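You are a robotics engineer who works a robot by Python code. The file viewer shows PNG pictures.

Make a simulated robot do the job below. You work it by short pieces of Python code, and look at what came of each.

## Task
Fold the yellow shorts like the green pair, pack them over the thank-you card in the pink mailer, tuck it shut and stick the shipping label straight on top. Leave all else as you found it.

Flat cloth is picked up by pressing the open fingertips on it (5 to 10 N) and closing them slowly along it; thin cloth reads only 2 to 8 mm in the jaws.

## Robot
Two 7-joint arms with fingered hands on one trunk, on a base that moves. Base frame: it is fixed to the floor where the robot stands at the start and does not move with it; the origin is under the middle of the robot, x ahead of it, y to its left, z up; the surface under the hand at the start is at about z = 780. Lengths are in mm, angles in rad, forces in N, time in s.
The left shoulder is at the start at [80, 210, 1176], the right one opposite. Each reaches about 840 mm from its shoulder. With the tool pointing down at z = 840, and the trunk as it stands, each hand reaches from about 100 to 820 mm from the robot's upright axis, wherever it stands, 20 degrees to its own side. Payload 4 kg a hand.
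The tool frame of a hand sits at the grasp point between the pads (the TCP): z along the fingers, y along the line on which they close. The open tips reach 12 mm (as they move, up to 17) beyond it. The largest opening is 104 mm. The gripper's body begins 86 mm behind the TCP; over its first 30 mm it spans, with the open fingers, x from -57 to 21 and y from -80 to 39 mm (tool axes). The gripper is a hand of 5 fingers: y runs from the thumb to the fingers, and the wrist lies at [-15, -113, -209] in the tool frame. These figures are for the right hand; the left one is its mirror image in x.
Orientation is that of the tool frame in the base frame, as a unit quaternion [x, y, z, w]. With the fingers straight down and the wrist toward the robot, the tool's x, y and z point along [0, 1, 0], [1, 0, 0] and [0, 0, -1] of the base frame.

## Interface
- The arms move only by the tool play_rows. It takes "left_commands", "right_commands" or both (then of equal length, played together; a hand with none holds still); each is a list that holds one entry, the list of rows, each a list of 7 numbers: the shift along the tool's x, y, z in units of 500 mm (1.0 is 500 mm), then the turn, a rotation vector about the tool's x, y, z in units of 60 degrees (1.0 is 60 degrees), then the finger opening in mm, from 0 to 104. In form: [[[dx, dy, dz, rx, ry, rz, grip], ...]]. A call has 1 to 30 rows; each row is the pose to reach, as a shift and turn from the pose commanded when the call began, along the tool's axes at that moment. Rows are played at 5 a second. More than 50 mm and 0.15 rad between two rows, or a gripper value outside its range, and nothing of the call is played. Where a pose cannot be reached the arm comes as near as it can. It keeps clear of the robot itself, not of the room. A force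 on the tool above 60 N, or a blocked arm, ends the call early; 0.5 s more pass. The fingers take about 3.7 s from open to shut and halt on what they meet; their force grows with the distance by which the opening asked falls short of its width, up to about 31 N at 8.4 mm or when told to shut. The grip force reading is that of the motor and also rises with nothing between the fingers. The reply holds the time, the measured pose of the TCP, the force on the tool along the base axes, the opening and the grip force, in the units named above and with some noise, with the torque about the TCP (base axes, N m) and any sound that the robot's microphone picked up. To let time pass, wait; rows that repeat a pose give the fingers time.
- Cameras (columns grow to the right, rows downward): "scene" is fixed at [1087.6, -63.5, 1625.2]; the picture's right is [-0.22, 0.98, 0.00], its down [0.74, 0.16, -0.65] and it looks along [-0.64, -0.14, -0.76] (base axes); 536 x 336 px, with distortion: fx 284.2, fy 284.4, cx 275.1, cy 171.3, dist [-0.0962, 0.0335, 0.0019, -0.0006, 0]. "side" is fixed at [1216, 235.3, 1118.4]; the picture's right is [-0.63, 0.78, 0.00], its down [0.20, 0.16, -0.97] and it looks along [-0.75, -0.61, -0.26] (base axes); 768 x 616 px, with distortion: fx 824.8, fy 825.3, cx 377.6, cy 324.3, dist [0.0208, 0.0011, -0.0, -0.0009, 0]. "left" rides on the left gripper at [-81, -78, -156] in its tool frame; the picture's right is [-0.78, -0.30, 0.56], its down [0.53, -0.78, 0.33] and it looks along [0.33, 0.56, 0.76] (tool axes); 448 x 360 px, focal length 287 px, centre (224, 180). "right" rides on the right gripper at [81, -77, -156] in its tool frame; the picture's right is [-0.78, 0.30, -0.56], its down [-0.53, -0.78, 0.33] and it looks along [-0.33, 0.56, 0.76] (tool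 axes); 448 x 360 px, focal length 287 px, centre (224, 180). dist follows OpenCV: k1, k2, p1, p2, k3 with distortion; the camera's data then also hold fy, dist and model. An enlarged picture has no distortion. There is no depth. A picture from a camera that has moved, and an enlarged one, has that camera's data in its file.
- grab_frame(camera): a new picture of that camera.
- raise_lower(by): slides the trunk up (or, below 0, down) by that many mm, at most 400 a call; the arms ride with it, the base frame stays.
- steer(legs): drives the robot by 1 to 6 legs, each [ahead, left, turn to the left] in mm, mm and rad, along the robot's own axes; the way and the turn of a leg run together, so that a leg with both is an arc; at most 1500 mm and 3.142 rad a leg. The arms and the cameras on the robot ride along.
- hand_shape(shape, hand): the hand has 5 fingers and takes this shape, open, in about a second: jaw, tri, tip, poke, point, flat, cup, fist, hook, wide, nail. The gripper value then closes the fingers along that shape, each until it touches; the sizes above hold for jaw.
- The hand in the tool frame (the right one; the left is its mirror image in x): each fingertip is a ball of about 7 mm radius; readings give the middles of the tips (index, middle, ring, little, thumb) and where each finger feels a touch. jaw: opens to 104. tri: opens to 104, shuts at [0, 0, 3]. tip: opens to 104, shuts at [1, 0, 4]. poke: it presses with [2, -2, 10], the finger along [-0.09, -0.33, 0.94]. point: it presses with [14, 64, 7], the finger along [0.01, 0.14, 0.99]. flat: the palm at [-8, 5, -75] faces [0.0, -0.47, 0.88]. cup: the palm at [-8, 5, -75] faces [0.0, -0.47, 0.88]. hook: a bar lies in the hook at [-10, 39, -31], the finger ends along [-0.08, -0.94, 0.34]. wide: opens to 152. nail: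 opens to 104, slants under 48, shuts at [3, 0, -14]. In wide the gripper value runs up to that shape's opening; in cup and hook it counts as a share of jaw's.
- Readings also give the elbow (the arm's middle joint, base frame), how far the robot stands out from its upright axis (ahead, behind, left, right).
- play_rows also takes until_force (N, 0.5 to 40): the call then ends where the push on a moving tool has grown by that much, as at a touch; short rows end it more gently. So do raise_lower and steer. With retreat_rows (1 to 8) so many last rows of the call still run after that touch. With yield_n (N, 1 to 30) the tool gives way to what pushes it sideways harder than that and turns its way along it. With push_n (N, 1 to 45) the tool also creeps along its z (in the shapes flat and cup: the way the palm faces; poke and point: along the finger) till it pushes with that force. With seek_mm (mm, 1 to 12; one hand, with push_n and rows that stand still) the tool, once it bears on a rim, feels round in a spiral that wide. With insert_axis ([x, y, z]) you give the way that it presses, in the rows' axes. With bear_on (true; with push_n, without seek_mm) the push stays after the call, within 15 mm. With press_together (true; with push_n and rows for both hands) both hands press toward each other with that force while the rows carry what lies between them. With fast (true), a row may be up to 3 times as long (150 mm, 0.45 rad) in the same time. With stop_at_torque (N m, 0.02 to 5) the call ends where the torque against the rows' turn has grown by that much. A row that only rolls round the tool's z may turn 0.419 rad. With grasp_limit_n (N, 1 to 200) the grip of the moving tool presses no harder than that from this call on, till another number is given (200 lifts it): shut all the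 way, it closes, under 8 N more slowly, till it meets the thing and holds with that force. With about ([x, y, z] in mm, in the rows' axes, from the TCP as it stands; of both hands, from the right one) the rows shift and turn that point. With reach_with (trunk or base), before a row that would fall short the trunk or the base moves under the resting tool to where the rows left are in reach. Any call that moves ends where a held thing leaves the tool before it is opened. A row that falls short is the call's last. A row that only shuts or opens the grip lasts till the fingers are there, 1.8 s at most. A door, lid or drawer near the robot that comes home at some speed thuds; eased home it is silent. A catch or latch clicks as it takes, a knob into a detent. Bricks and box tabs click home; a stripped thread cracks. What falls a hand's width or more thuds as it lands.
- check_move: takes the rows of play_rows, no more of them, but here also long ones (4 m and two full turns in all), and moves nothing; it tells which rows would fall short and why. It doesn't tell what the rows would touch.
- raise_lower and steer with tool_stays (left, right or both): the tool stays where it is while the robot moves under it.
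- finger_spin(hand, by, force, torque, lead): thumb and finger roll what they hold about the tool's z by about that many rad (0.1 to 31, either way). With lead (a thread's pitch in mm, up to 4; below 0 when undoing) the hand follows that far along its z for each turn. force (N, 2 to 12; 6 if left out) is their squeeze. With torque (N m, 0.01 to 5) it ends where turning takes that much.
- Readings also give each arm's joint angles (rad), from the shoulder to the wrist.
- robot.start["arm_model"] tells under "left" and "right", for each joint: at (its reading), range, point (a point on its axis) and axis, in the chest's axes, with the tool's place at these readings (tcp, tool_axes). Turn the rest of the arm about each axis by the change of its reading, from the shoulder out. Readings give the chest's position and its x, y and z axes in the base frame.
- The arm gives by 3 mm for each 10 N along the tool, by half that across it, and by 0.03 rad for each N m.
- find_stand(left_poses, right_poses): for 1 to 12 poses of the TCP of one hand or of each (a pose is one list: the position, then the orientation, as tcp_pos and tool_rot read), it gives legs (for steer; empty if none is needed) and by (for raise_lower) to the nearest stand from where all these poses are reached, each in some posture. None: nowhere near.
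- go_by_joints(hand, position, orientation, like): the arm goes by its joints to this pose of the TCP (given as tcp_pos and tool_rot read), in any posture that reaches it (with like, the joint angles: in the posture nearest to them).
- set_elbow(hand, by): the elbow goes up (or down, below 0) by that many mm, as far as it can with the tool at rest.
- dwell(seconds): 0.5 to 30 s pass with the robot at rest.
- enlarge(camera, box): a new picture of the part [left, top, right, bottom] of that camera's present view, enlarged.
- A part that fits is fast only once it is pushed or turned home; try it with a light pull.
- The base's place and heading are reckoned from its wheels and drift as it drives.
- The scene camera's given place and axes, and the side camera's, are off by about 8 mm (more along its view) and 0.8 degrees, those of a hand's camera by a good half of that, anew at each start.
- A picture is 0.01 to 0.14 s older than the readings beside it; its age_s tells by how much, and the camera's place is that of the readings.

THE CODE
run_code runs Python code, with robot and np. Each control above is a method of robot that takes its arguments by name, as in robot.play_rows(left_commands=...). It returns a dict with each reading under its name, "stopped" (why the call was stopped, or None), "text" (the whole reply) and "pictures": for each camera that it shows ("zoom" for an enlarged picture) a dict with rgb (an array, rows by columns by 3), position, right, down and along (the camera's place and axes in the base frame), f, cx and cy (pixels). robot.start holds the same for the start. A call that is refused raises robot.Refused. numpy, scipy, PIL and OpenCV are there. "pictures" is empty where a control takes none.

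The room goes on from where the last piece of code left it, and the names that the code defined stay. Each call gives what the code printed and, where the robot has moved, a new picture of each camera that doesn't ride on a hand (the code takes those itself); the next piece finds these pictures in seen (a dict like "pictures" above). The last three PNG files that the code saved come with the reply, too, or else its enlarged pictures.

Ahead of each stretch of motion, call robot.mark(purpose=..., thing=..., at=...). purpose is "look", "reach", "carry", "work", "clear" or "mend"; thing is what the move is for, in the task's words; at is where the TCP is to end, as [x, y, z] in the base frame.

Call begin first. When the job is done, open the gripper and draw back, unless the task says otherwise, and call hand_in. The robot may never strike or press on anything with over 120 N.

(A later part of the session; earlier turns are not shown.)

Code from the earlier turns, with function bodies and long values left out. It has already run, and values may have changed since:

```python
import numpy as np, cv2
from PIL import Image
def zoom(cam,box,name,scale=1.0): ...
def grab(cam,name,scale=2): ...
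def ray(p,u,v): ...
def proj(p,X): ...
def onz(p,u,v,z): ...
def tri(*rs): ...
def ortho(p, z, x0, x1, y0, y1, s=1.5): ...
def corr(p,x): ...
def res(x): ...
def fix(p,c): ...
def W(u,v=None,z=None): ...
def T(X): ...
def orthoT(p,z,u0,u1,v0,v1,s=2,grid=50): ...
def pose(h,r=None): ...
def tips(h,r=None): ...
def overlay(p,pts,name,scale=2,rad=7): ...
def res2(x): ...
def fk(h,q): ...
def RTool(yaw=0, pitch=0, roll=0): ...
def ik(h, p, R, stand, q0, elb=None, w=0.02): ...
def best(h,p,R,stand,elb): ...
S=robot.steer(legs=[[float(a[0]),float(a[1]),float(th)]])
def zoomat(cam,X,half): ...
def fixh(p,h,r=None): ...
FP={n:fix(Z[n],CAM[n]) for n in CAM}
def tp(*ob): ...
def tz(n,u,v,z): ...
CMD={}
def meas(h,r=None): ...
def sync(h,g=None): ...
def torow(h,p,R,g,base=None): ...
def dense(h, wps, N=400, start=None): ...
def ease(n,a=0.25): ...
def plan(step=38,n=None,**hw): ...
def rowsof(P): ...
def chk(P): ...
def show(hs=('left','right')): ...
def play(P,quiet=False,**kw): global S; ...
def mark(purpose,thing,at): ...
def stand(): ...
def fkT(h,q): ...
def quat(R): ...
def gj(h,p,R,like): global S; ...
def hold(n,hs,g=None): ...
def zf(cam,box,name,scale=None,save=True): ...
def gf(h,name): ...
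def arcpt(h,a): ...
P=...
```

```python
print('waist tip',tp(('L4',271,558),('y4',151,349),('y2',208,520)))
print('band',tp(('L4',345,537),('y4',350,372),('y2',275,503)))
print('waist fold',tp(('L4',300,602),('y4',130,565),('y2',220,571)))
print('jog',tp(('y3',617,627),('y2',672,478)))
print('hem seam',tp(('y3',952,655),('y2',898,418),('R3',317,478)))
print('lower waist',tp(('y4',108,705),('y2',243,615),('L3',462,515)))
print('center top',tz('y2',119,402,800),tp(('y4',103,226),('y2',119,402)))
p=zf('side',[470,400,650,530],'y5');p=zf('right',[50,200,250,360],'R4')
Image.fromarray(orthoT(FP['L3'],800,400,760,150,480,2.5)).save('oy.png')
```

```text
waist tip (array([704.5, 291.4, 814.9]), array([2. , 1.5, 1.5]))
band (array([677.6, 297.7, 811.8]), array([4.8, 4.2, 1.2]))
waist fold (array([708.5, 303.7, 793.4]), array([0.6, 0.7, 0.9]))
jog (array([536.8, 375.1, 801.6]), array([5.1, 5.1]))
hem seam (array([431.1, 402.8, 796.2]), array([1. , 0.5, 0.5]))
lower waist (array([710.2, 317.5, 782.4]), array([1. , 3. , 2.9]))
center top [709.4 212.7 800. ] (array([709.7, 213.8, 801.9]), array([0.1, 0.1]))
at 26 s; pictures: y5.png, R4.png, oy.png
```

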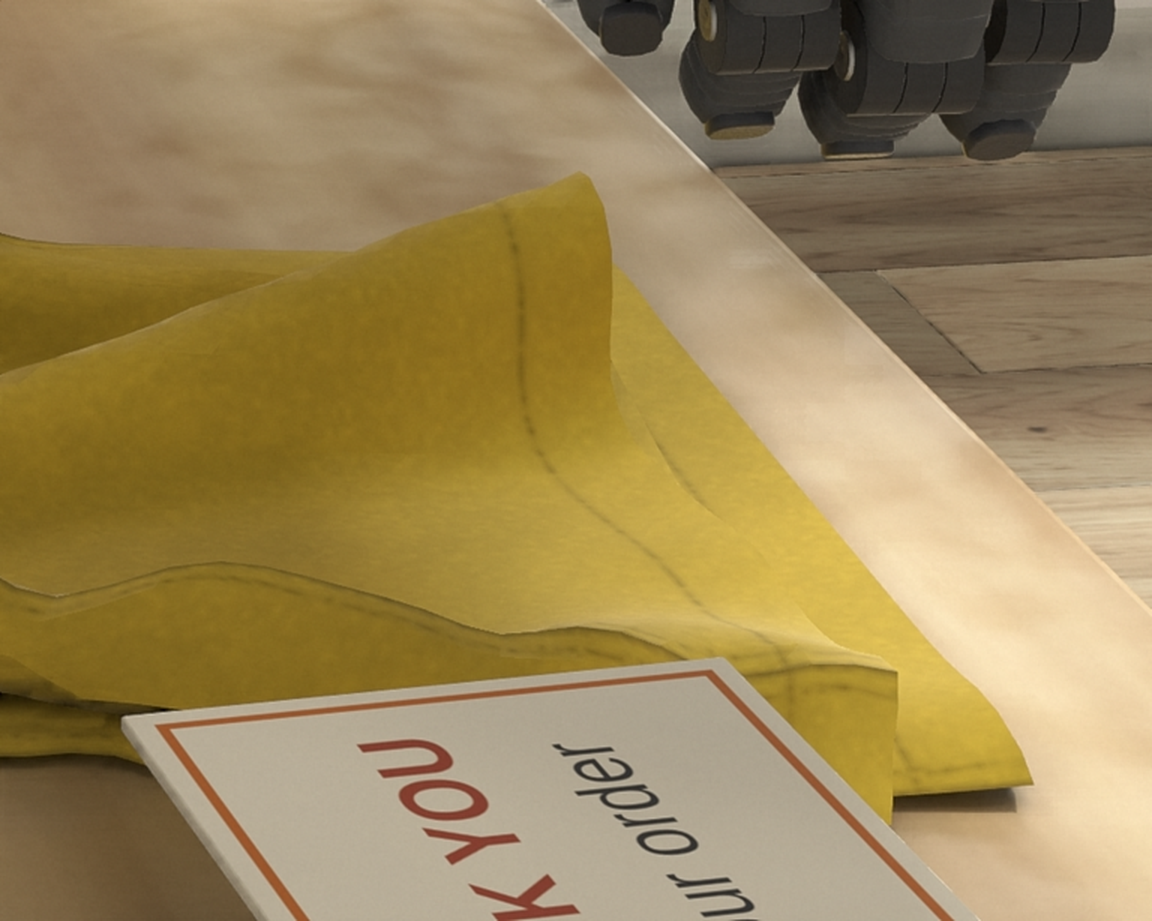

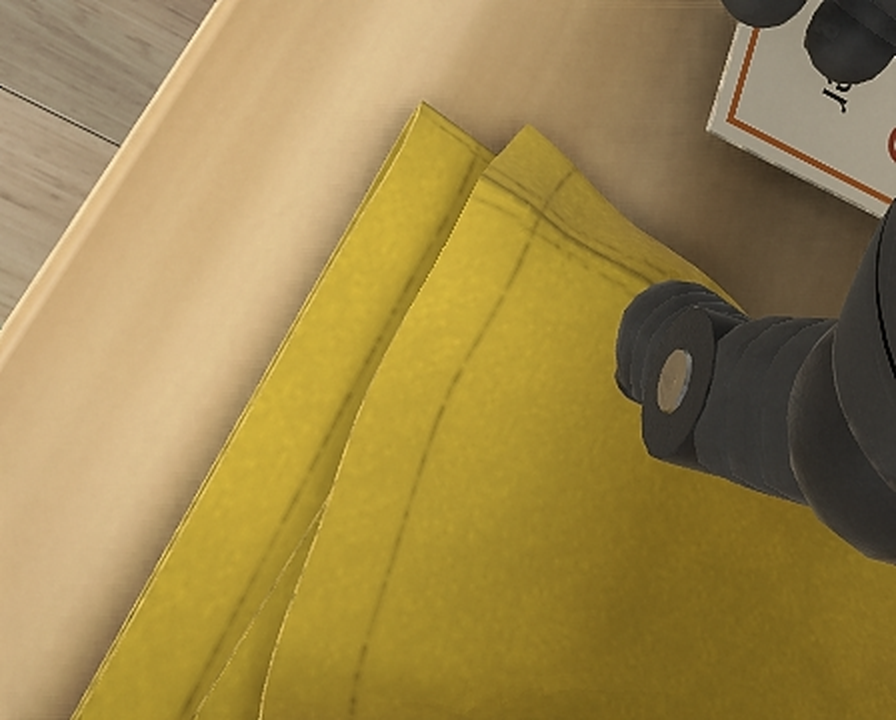

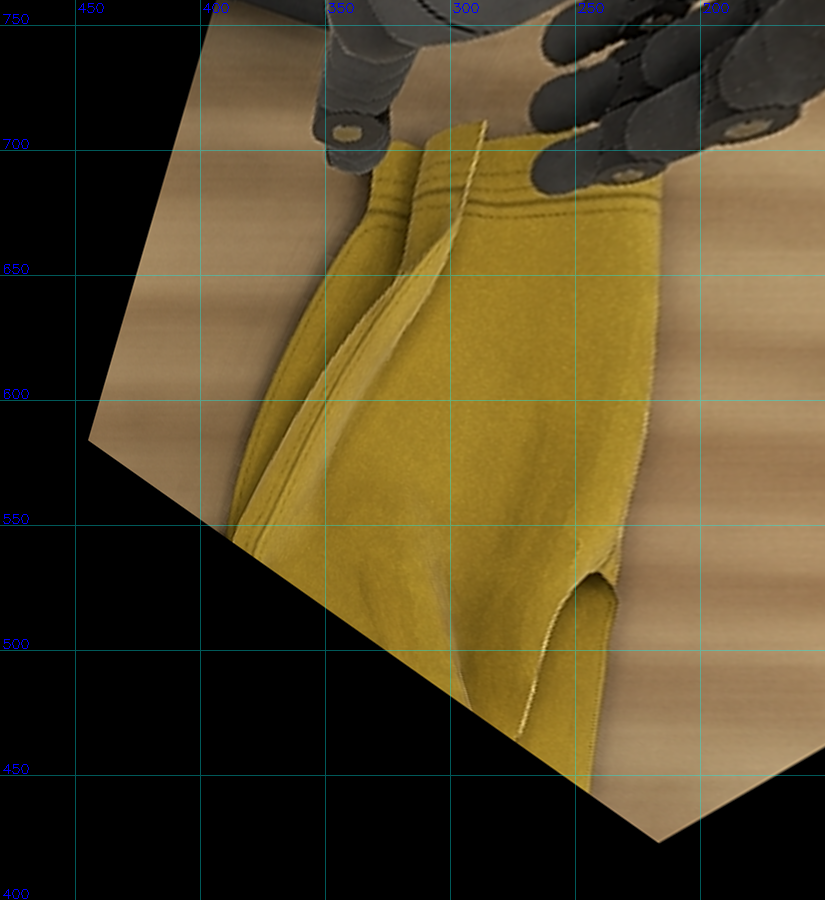

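```python
P=plan(n=20,left=[((662,303,835),None,40),((663,300,803),None,40),((661,325,801),None,40),((656,356,799),None,40),((640,385,815),None,40),((610,400,880),RTool(-75),46)],right=[((450,300,925),RTool(70),46),((480,200,935),RTool(45),50)])
chk(P)
mark('work','yellow shorts',(656,356,799))
play(P)
gf('left','L3');gf('right','R3');p=zf('side',[260,360,660,550],'y3')
```

```text
20 rows; every row is in reach
left fingertips at the last pose, as now bent (base frame): [[699.0, -157.0, 874.0], [714.0, -165.0, 874.0], [728.0, -174.0, 878.0], [741.0, -182.0, 890.0], [730.0, -111.0, 875.0]]
right fingertips at the last pose, as now bent (base frame): [[511.0, -184.0, 926.0], [512.0, -201.0, 926.0], [512.0, -217.0, 930.0], [514.0, -233.0, 942.0], [457.0, -191.0, 927.0]]
t 30.6 stopped: None
left [610.3 400.3 878.2] err [ 0.3  0.3 -1.8] 0.006 F [0.5 0.9 0.3] grip 45.1 0.1 elb [ 300.  510. 1021.] q [ 0.96  1.06 -1.04  1.13  1.5  -1.6  -1.29]
right [480.9 199.  930.5] err [ 0.9 -1.  -4.5] 0.004 F [ 0.6  0.8 -0.3] grip 48.9 0.1 elb [ 440. -175. 1044.] q [ 0.1   1.13 -1.35  1.82  0.71 -1.43  0.79]
  | left joints allow a turn about the tool's z of: [1.745, -2.618]
  | right joints allow a turn about the tool's z of: [2.443, -3.316]
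at 31 s; pictures: scene, side, L3.png, R3.png, y3.png
```

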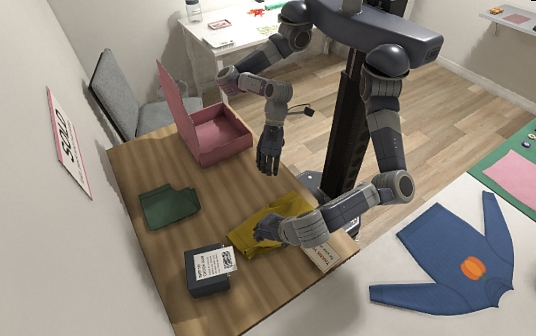

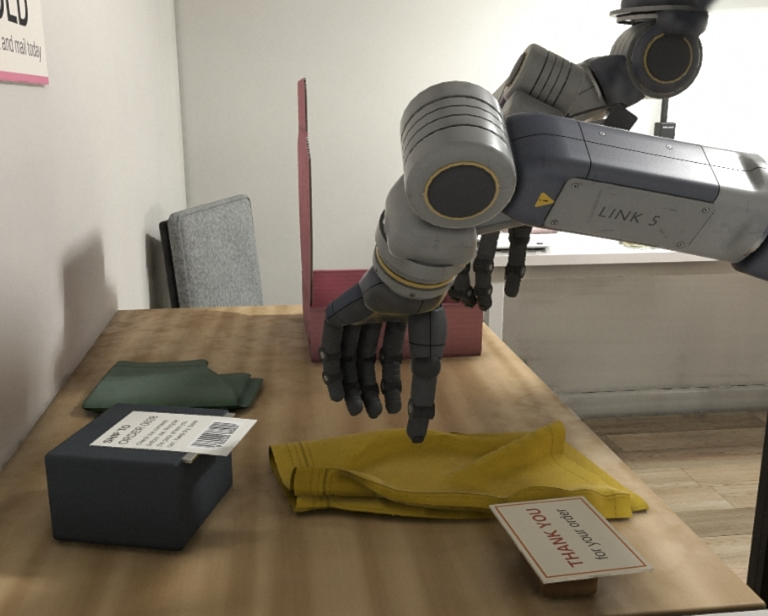

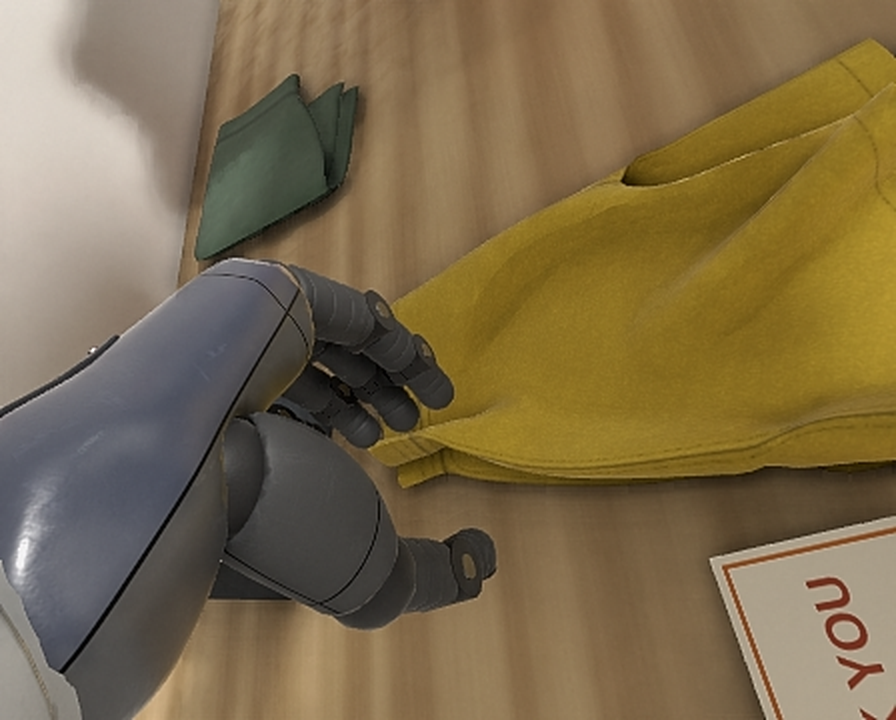

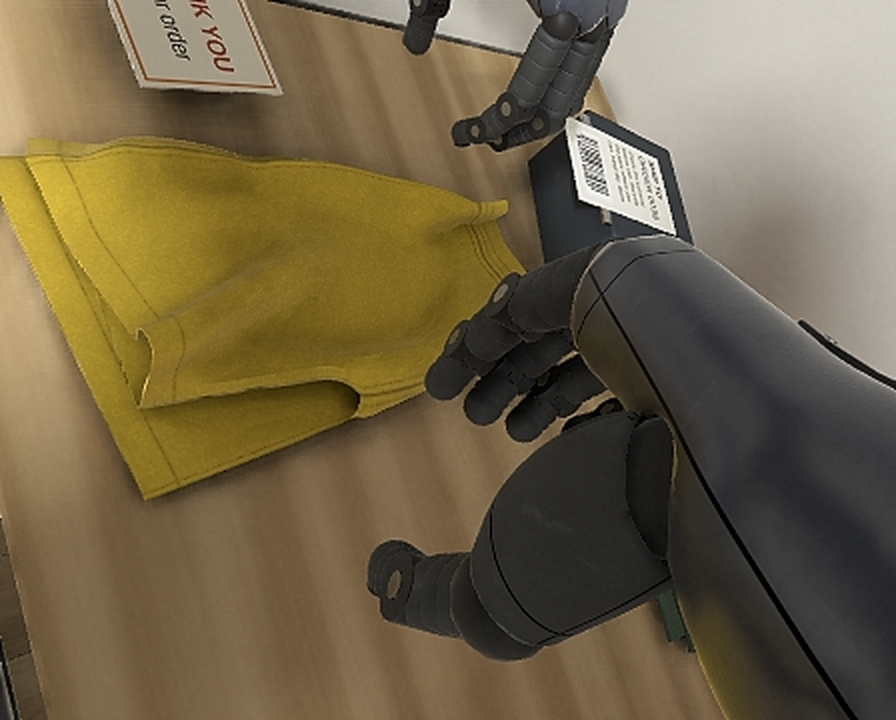

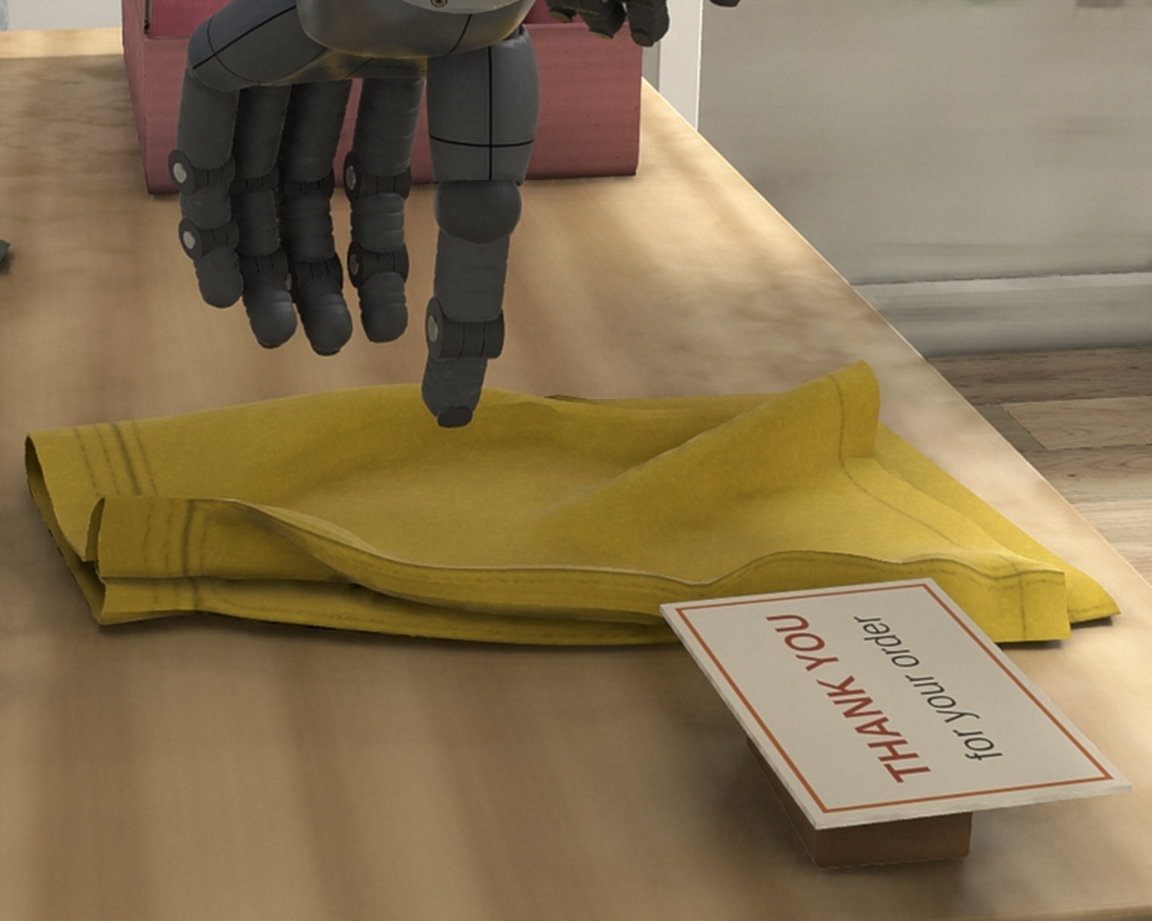

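```python
p=zf('scene',[205,170,335,265],'y2')
a=orthoT(FP['R3'],792,360,780,160,480,2);b=orthoT(FP['y2'],792,360,780,160,480,2)
Image.fromarray(np.hstack([a,b])).save('oy.png')
p=zf('right',[0,50,290,270],'R4')
```

```text
at 31 s; pictures: y2.png, oy.png, R4.png
```

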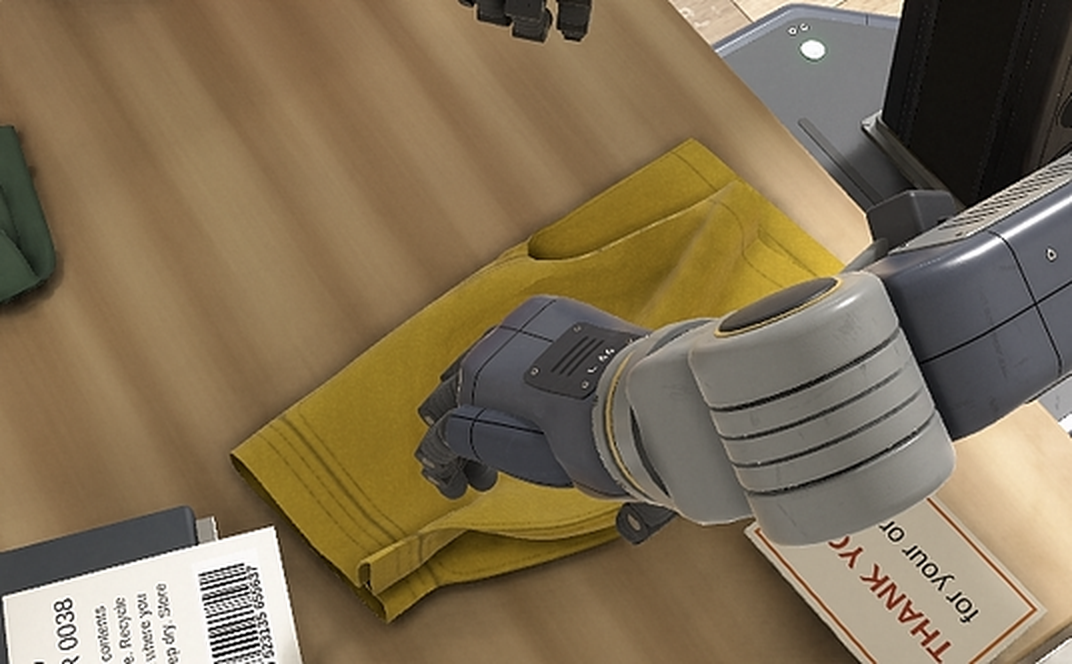

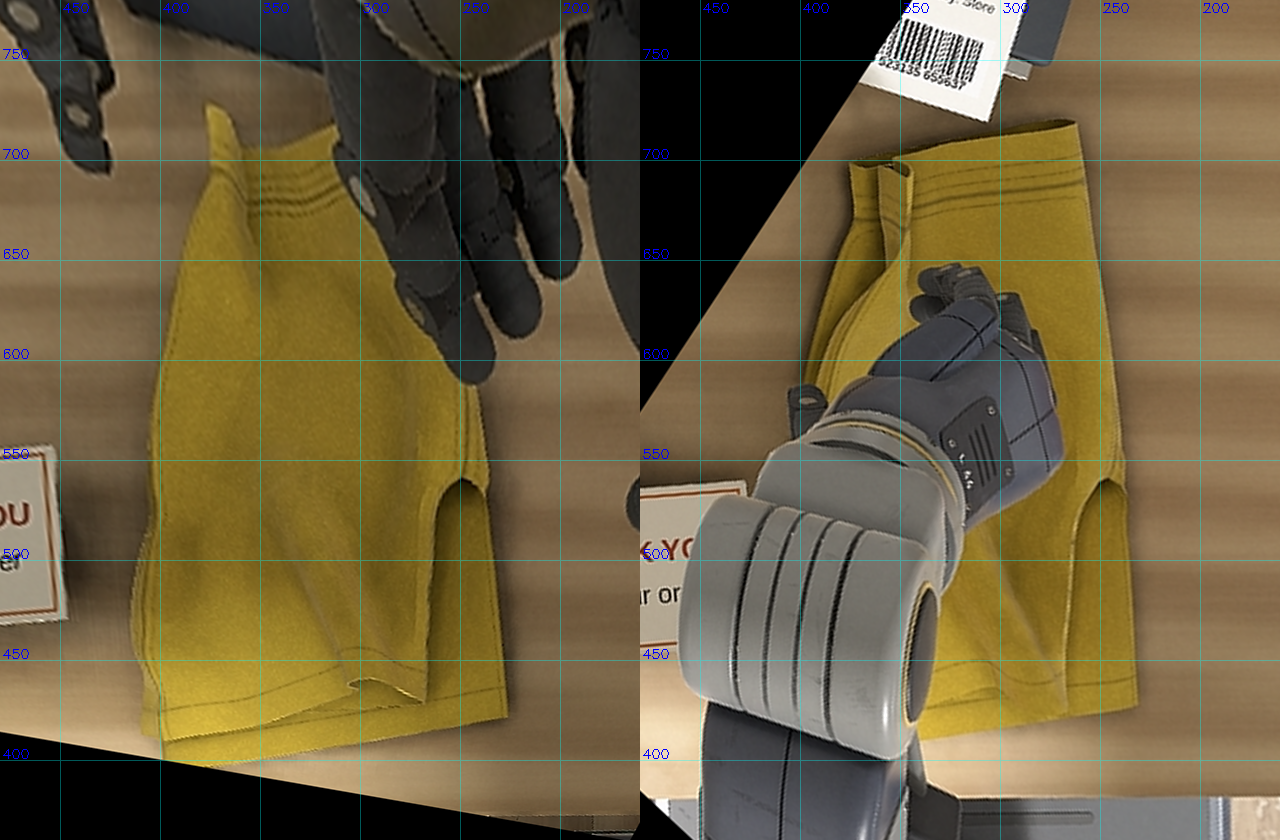

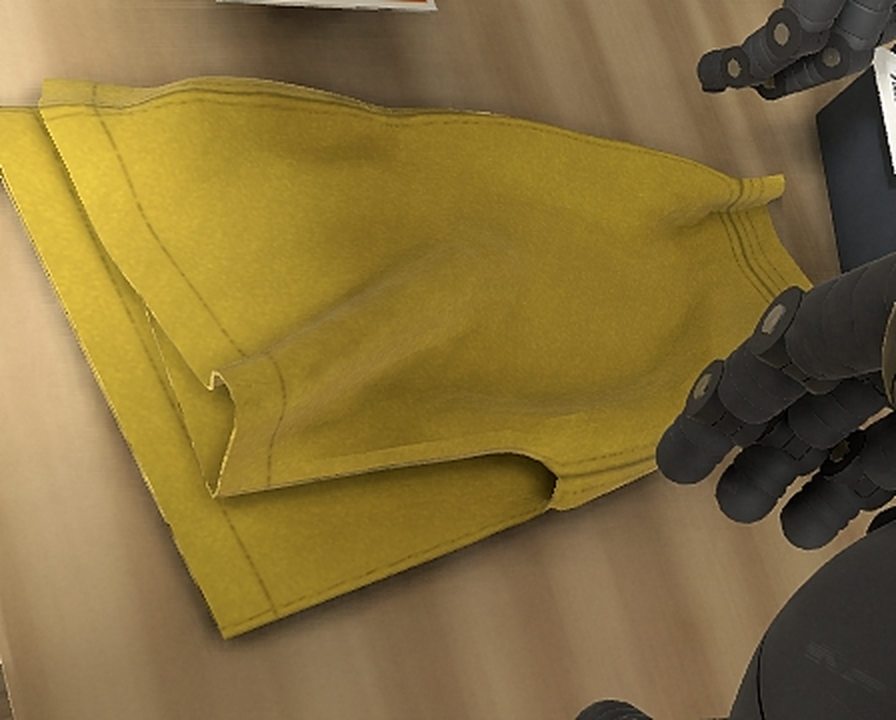

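```python
Pt=plan(right=[((640,275,890),RTool(14,8),56),((682,290,793),RTool(8),56)],left=[((515,530,890),RTool(-15),100)]);chk(Pt)
P=plan(right=[((620,268,900),RTool(18,8),56),((672,288,835),RTool(8,6),56)],left=[((560,470,900),RTool(-45),80),((510,530,890),RTool(-15),100)])
chk(P)
mark('reach','yellow shorts',(672,288,835))
play(P)
gf('right','R3');p=zf('side',[200,330,440,520],'y3');p=zf('scene',[195,190,295,270],'y2')
```

```text
12 rows; every row is in reach
left fingertips at the last pose, as now bent (base frame): [[748.0, -4.0, 885.0], [763.0, 4.0, 885.0], [777.0, 13.0, 889.0], [791.0, 19.0, 902.0], [722.0, 49.0, 886.0]]
right fingertips at the last pose, as now bent (base frame): [[720.0, -280.0, 784.0], [710.0, -294.0, 784.0], [701.0, -308.0, 788.0], [694.0, -321.0, 800.0], [665.0, -247.0, 785.0]]
12 rows; every row is in reach
left fingertips at the last pose, as now bent (base frame): [[744.0, -1.0, 885.0], [759.0, 7.0, 885.0], [774.0, 16.0, 889.0], [788.0, 22.0, 902.0], [719.0, 53.0, 886.0]]
right fingertips at the last pose, as now bent (base frame): [[712.0, -274.0, 829.0], [702.0, -288.0, 829.0], [693.0, -302.0, 833.0], [684.0, -315.0, 846.0], [657.0, -242.0, 823.0]]
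t 33.3 stopped: None
right [673.  286.8 829.7] err [ 1.  -1.2 -5.3] 0.012 F [-0.4 -1.2  1.1] grip 54.3 0.0 elb [ 427.  -24. 1052.] q [-0.46  1.17 -1.24  0.69  0.37 -1.1   1.19]
left [509.4 529.7 889.2] err [-0.6 -0.3 -0.8] 0.011 F [ 0.1 -2.3 -2.4] grip 97.5 0.1 elb [144. 495. 960.] q [ 1.59  0.8  -1.05  1.68  1.1  -1.45 -0.54]
  | left joints allow a turn about the tool's z of: [2.618, -1.745]
  | right joints allow a turn about the tool's z of: [0.524, -1.396]
at 33 s; pictures: scene, side, R3.png, y3.png, y2.png
```

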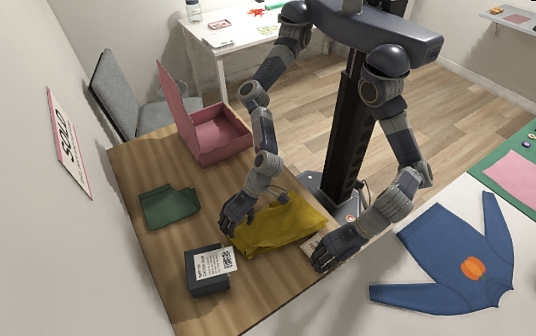

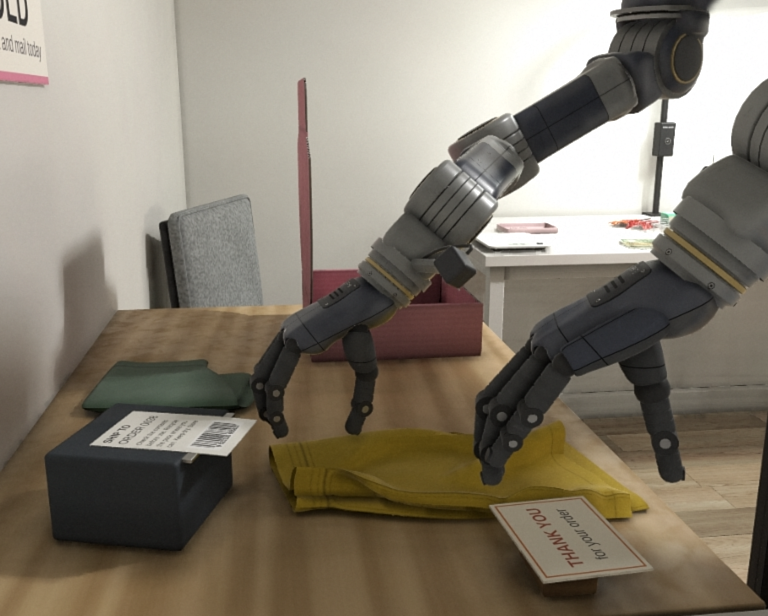

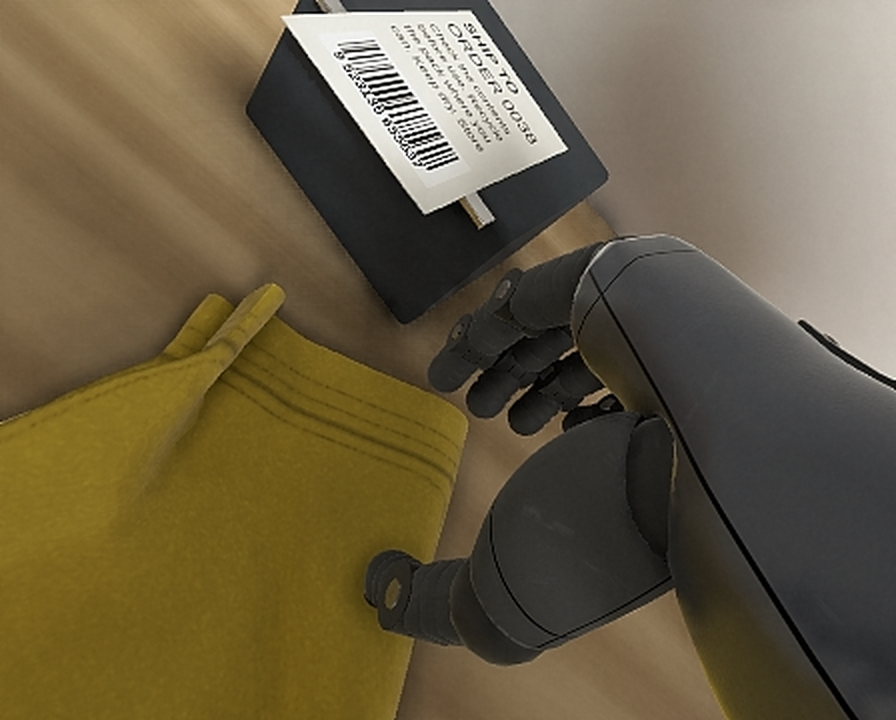

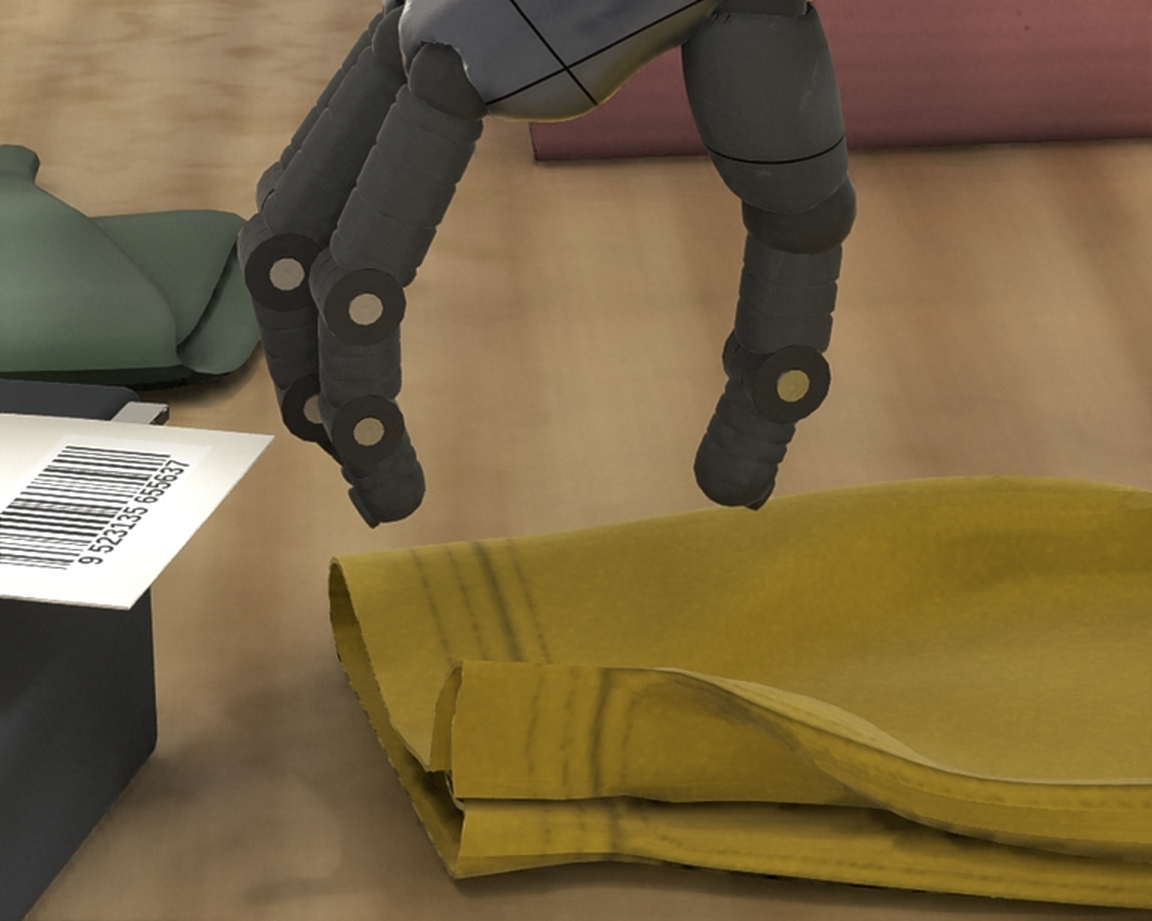

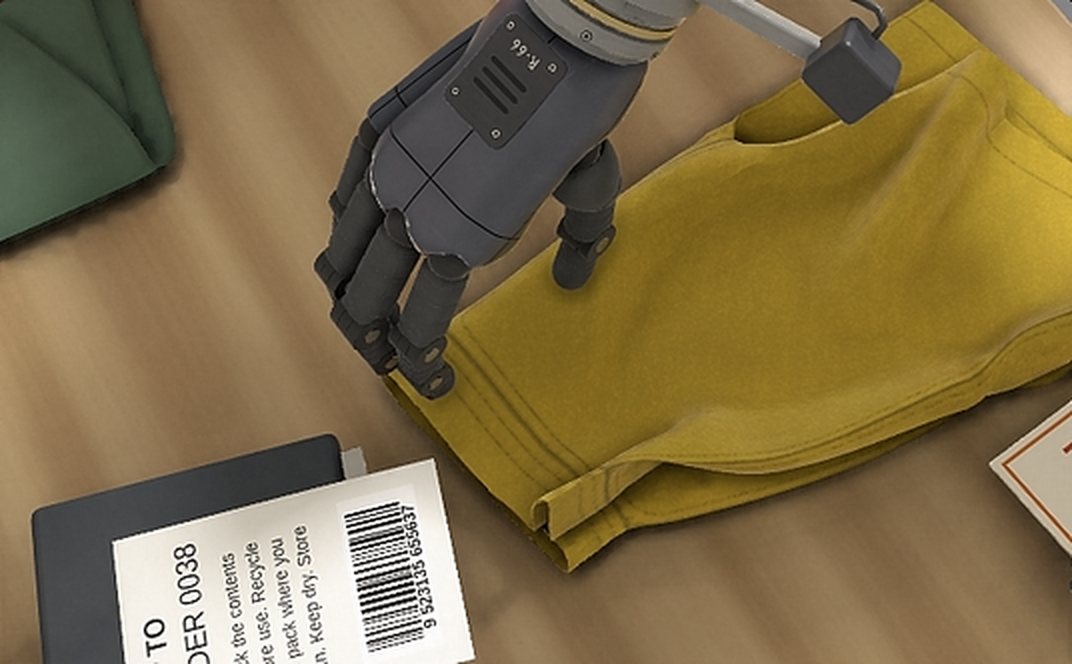

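```python
for h in('left','right'): sync(h)
print(tz('R3',290,322,792),tz('R3',360,362,795),tz('R3',430,390,800),tz('R3',467,420,800),'disp',tz('R3',405,324,782),tz('R3',424,213,856),tz('R3',482,229,853))
print('low edge',tz('y2',565,573,782),tz('y2',490,495,782),tz('y2',420,425,782))
mark('reach','yellow shorts',(684,297,793))
play(plan(step=14,right=[((681,295,815),RTool(8,2),56),((684,297,800),RTool(8),56)]))
play(hold(6,('right',)),push_n=7)
gf('right','R3');p=zf('side',[200,360,400,520],'y3')
```

```text
[706.2 348.8 792. ] [710.5 319.  795. ] [718.5 289.8 800. ] [719.2 269.3 800. ] disp [754.1 309.3 782. ] [726.7 340.  856. ] [747.4 319.9 853. ]
low edge [698.  370.6 782. ] [706.6 327.  782. ] [715.6 285.6 782. ]
t 34.5 stopped: None
right [683.7 297.7 800.6] err [-0.3  0.7  0.6] 0.006 F [-0.4 -1.1  1.1] grip 54.3 0.0 elb [ 411.   15. 1062.] q [-0.61  1.21 -1.14  0.35  0.5  -0.96  1.03]
  | right joints allow a turn about the tool's z of: [0.175, -0.873]
t 35.9 stopped: None
right [684.2 298.  796. ] err [ 0.2  1.  -4. ] 0.007 F [ 1.  -2.2  6.6] grip 54.8 0.1 elb [ 409.   18. 1062.] q [-0.62  1.21 -1.14  0.31  0.51 -0.93  1.02]
  | right joints allow a turn about the tool's z of: [0.175, -0.873]
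at 36 s; pictures: scene, side, R3.png, y3.png
```

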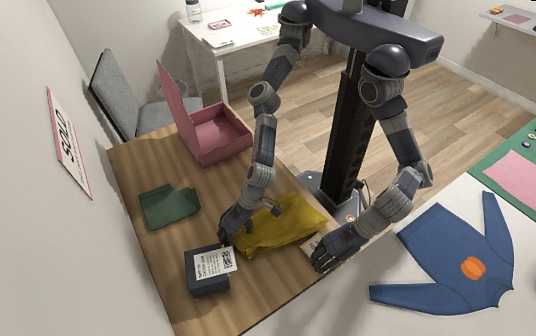

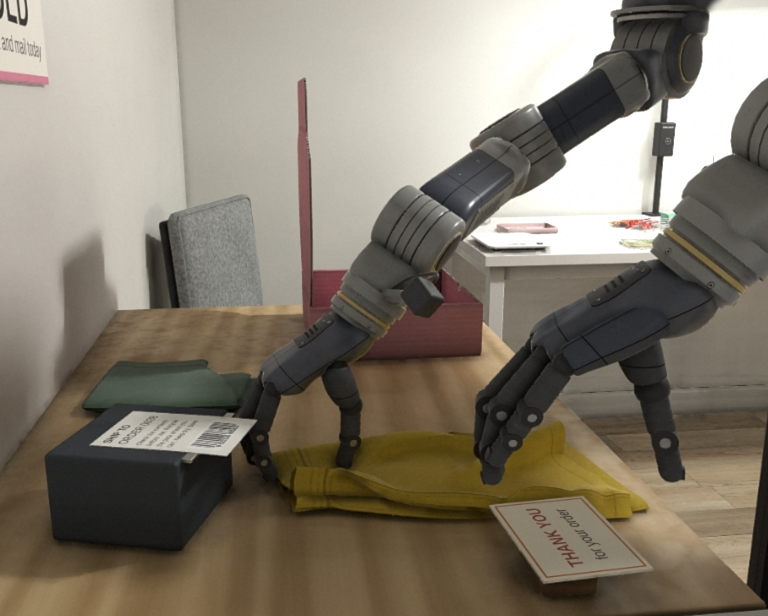

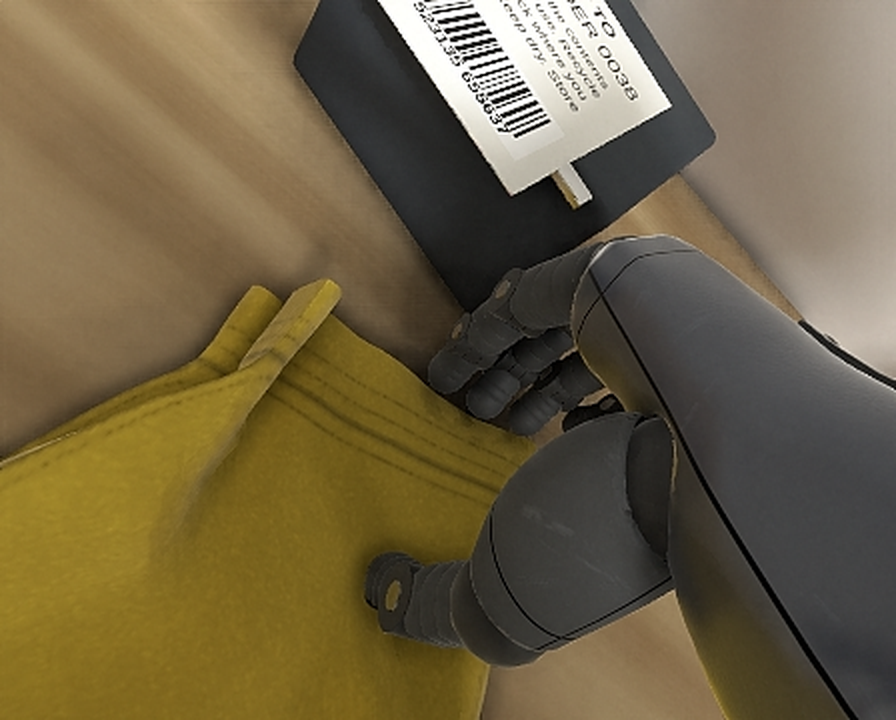

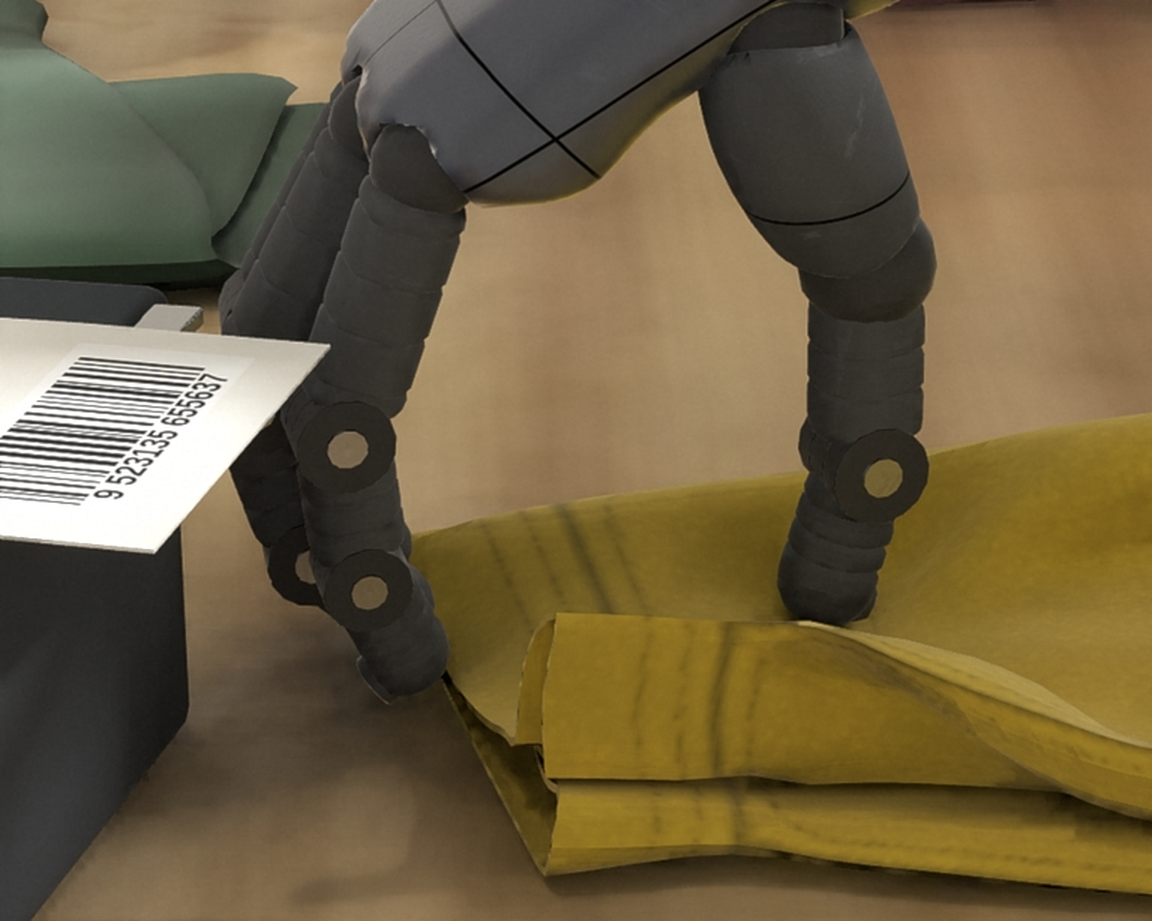

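```python
mark('work','yellow shorts',(660,294,794))
p0=CMD['right'][0].copy();yd=RTool(8)[:,1]
rows=[(p0+[0,0,-1],RTool(8,-2),56),(p0+[0,0,-2],RTool(8,-3.5),56),(p0+[0,0,-2],RTool(8,-3.5),56)]
for i in range(1,17):
    k=min(1,i/14);rows.append((p0+[0,0,-2]-yd*24*k,RTool(8,-3.5),max(0,56-4*i)))
play({'right':rows},push_n=7)
gf('right','R3');p=zf('side',[220,360,440,530],'y3');print(S['right_fingertips'])
```

```text
t 40.0 stopped: None
right [662.3 294.4 794.2] err [ 1.8 -0.3  0.2] 0.016 F [ 3.9 -0.8  6.6] grip 11.9 31.3 elb [ 412.    6. 1053.] q [-0.58  1.18 -1.13  0.44  0.49 -1.03  1.04]
  | right joints allow a turn about the tool's z of: [0.175, -1.047]
[[7.8, 16.1, 3.3], [-10.6, 14.1, 4.3], [-28.1, 10.4, 0.4], [-43.1, 11.3, -11.6], [3.9, -1.0, -0.5]]
at 40 s; pictures: scene, side, R3.png, y3.png
```

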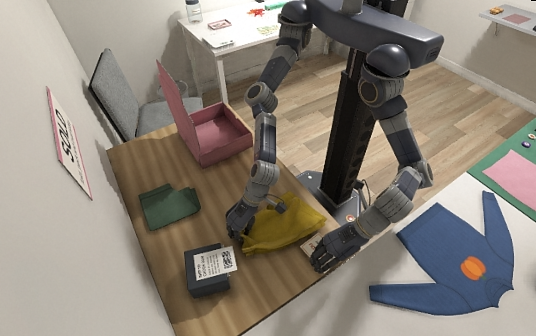

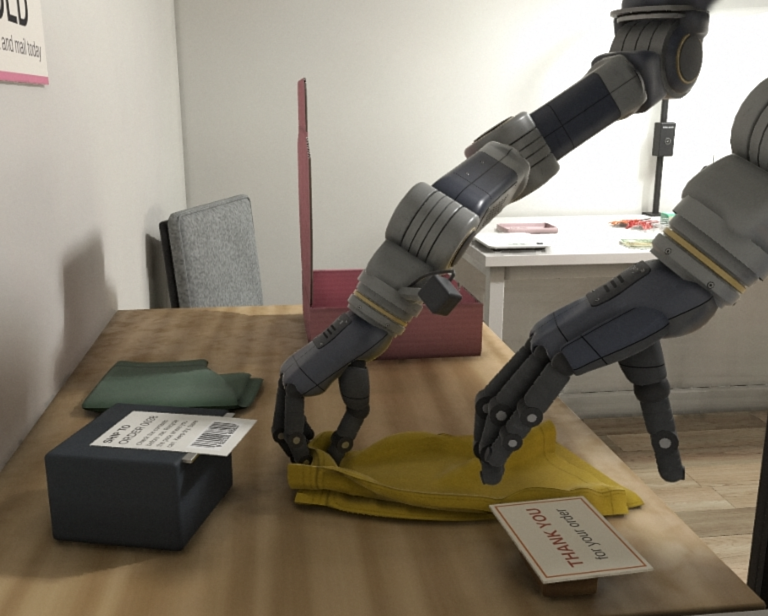

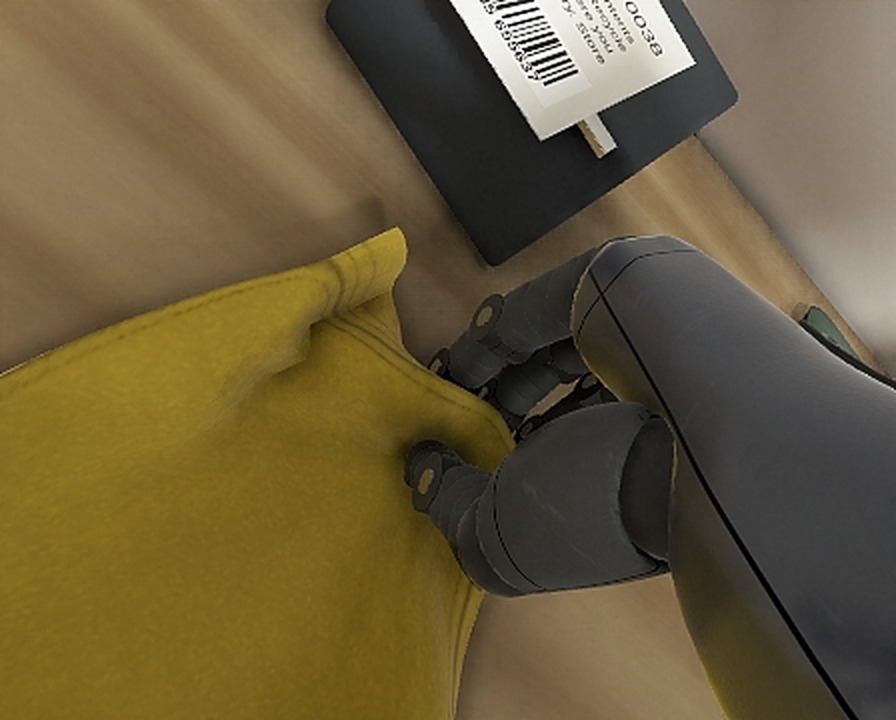

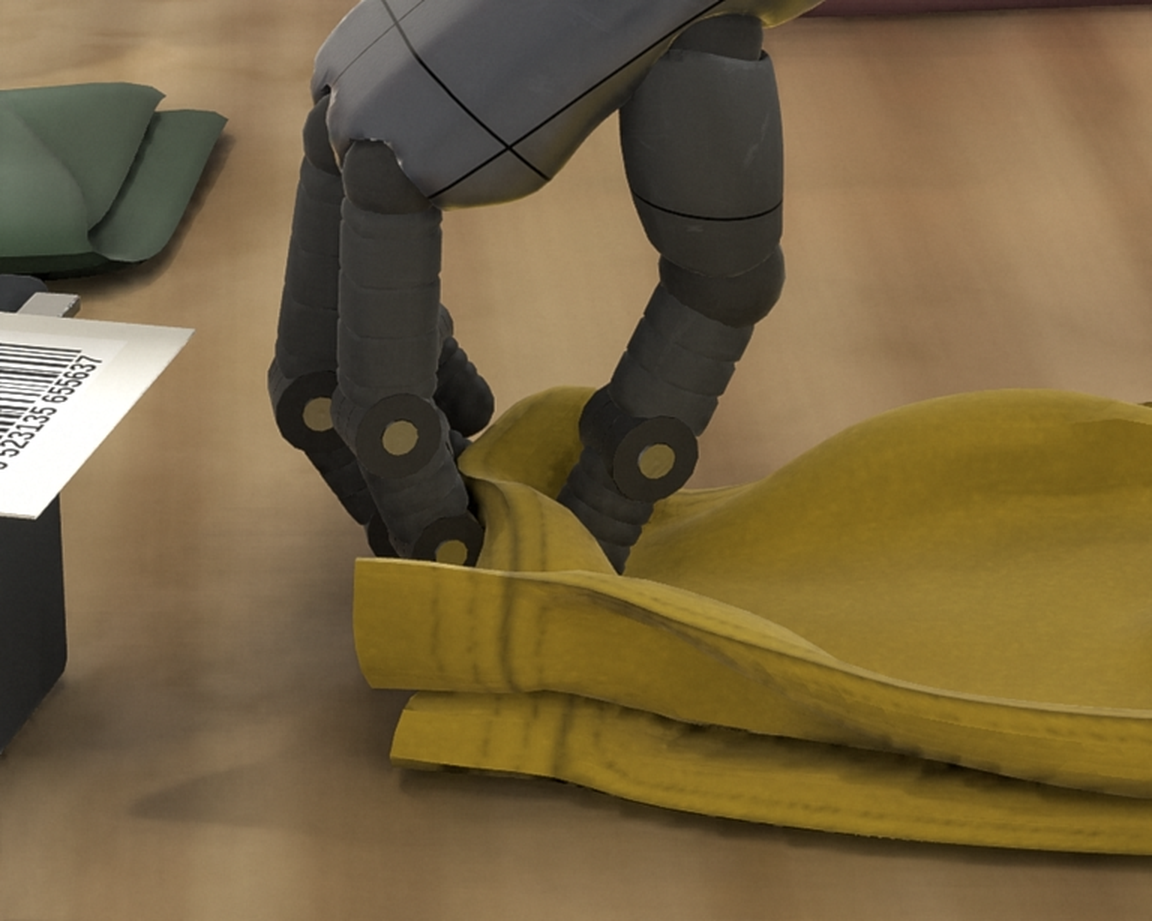

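```python
p=zf('scene',[205,170,335,265],'y2')
Image.fromarray(orthoT(FP['y2'],790,360,780,160,480,2)).save('oy.png');gf('left','L3')
```

```text
at 40 s; pictures: y2.png, oy.png, L3.png
```

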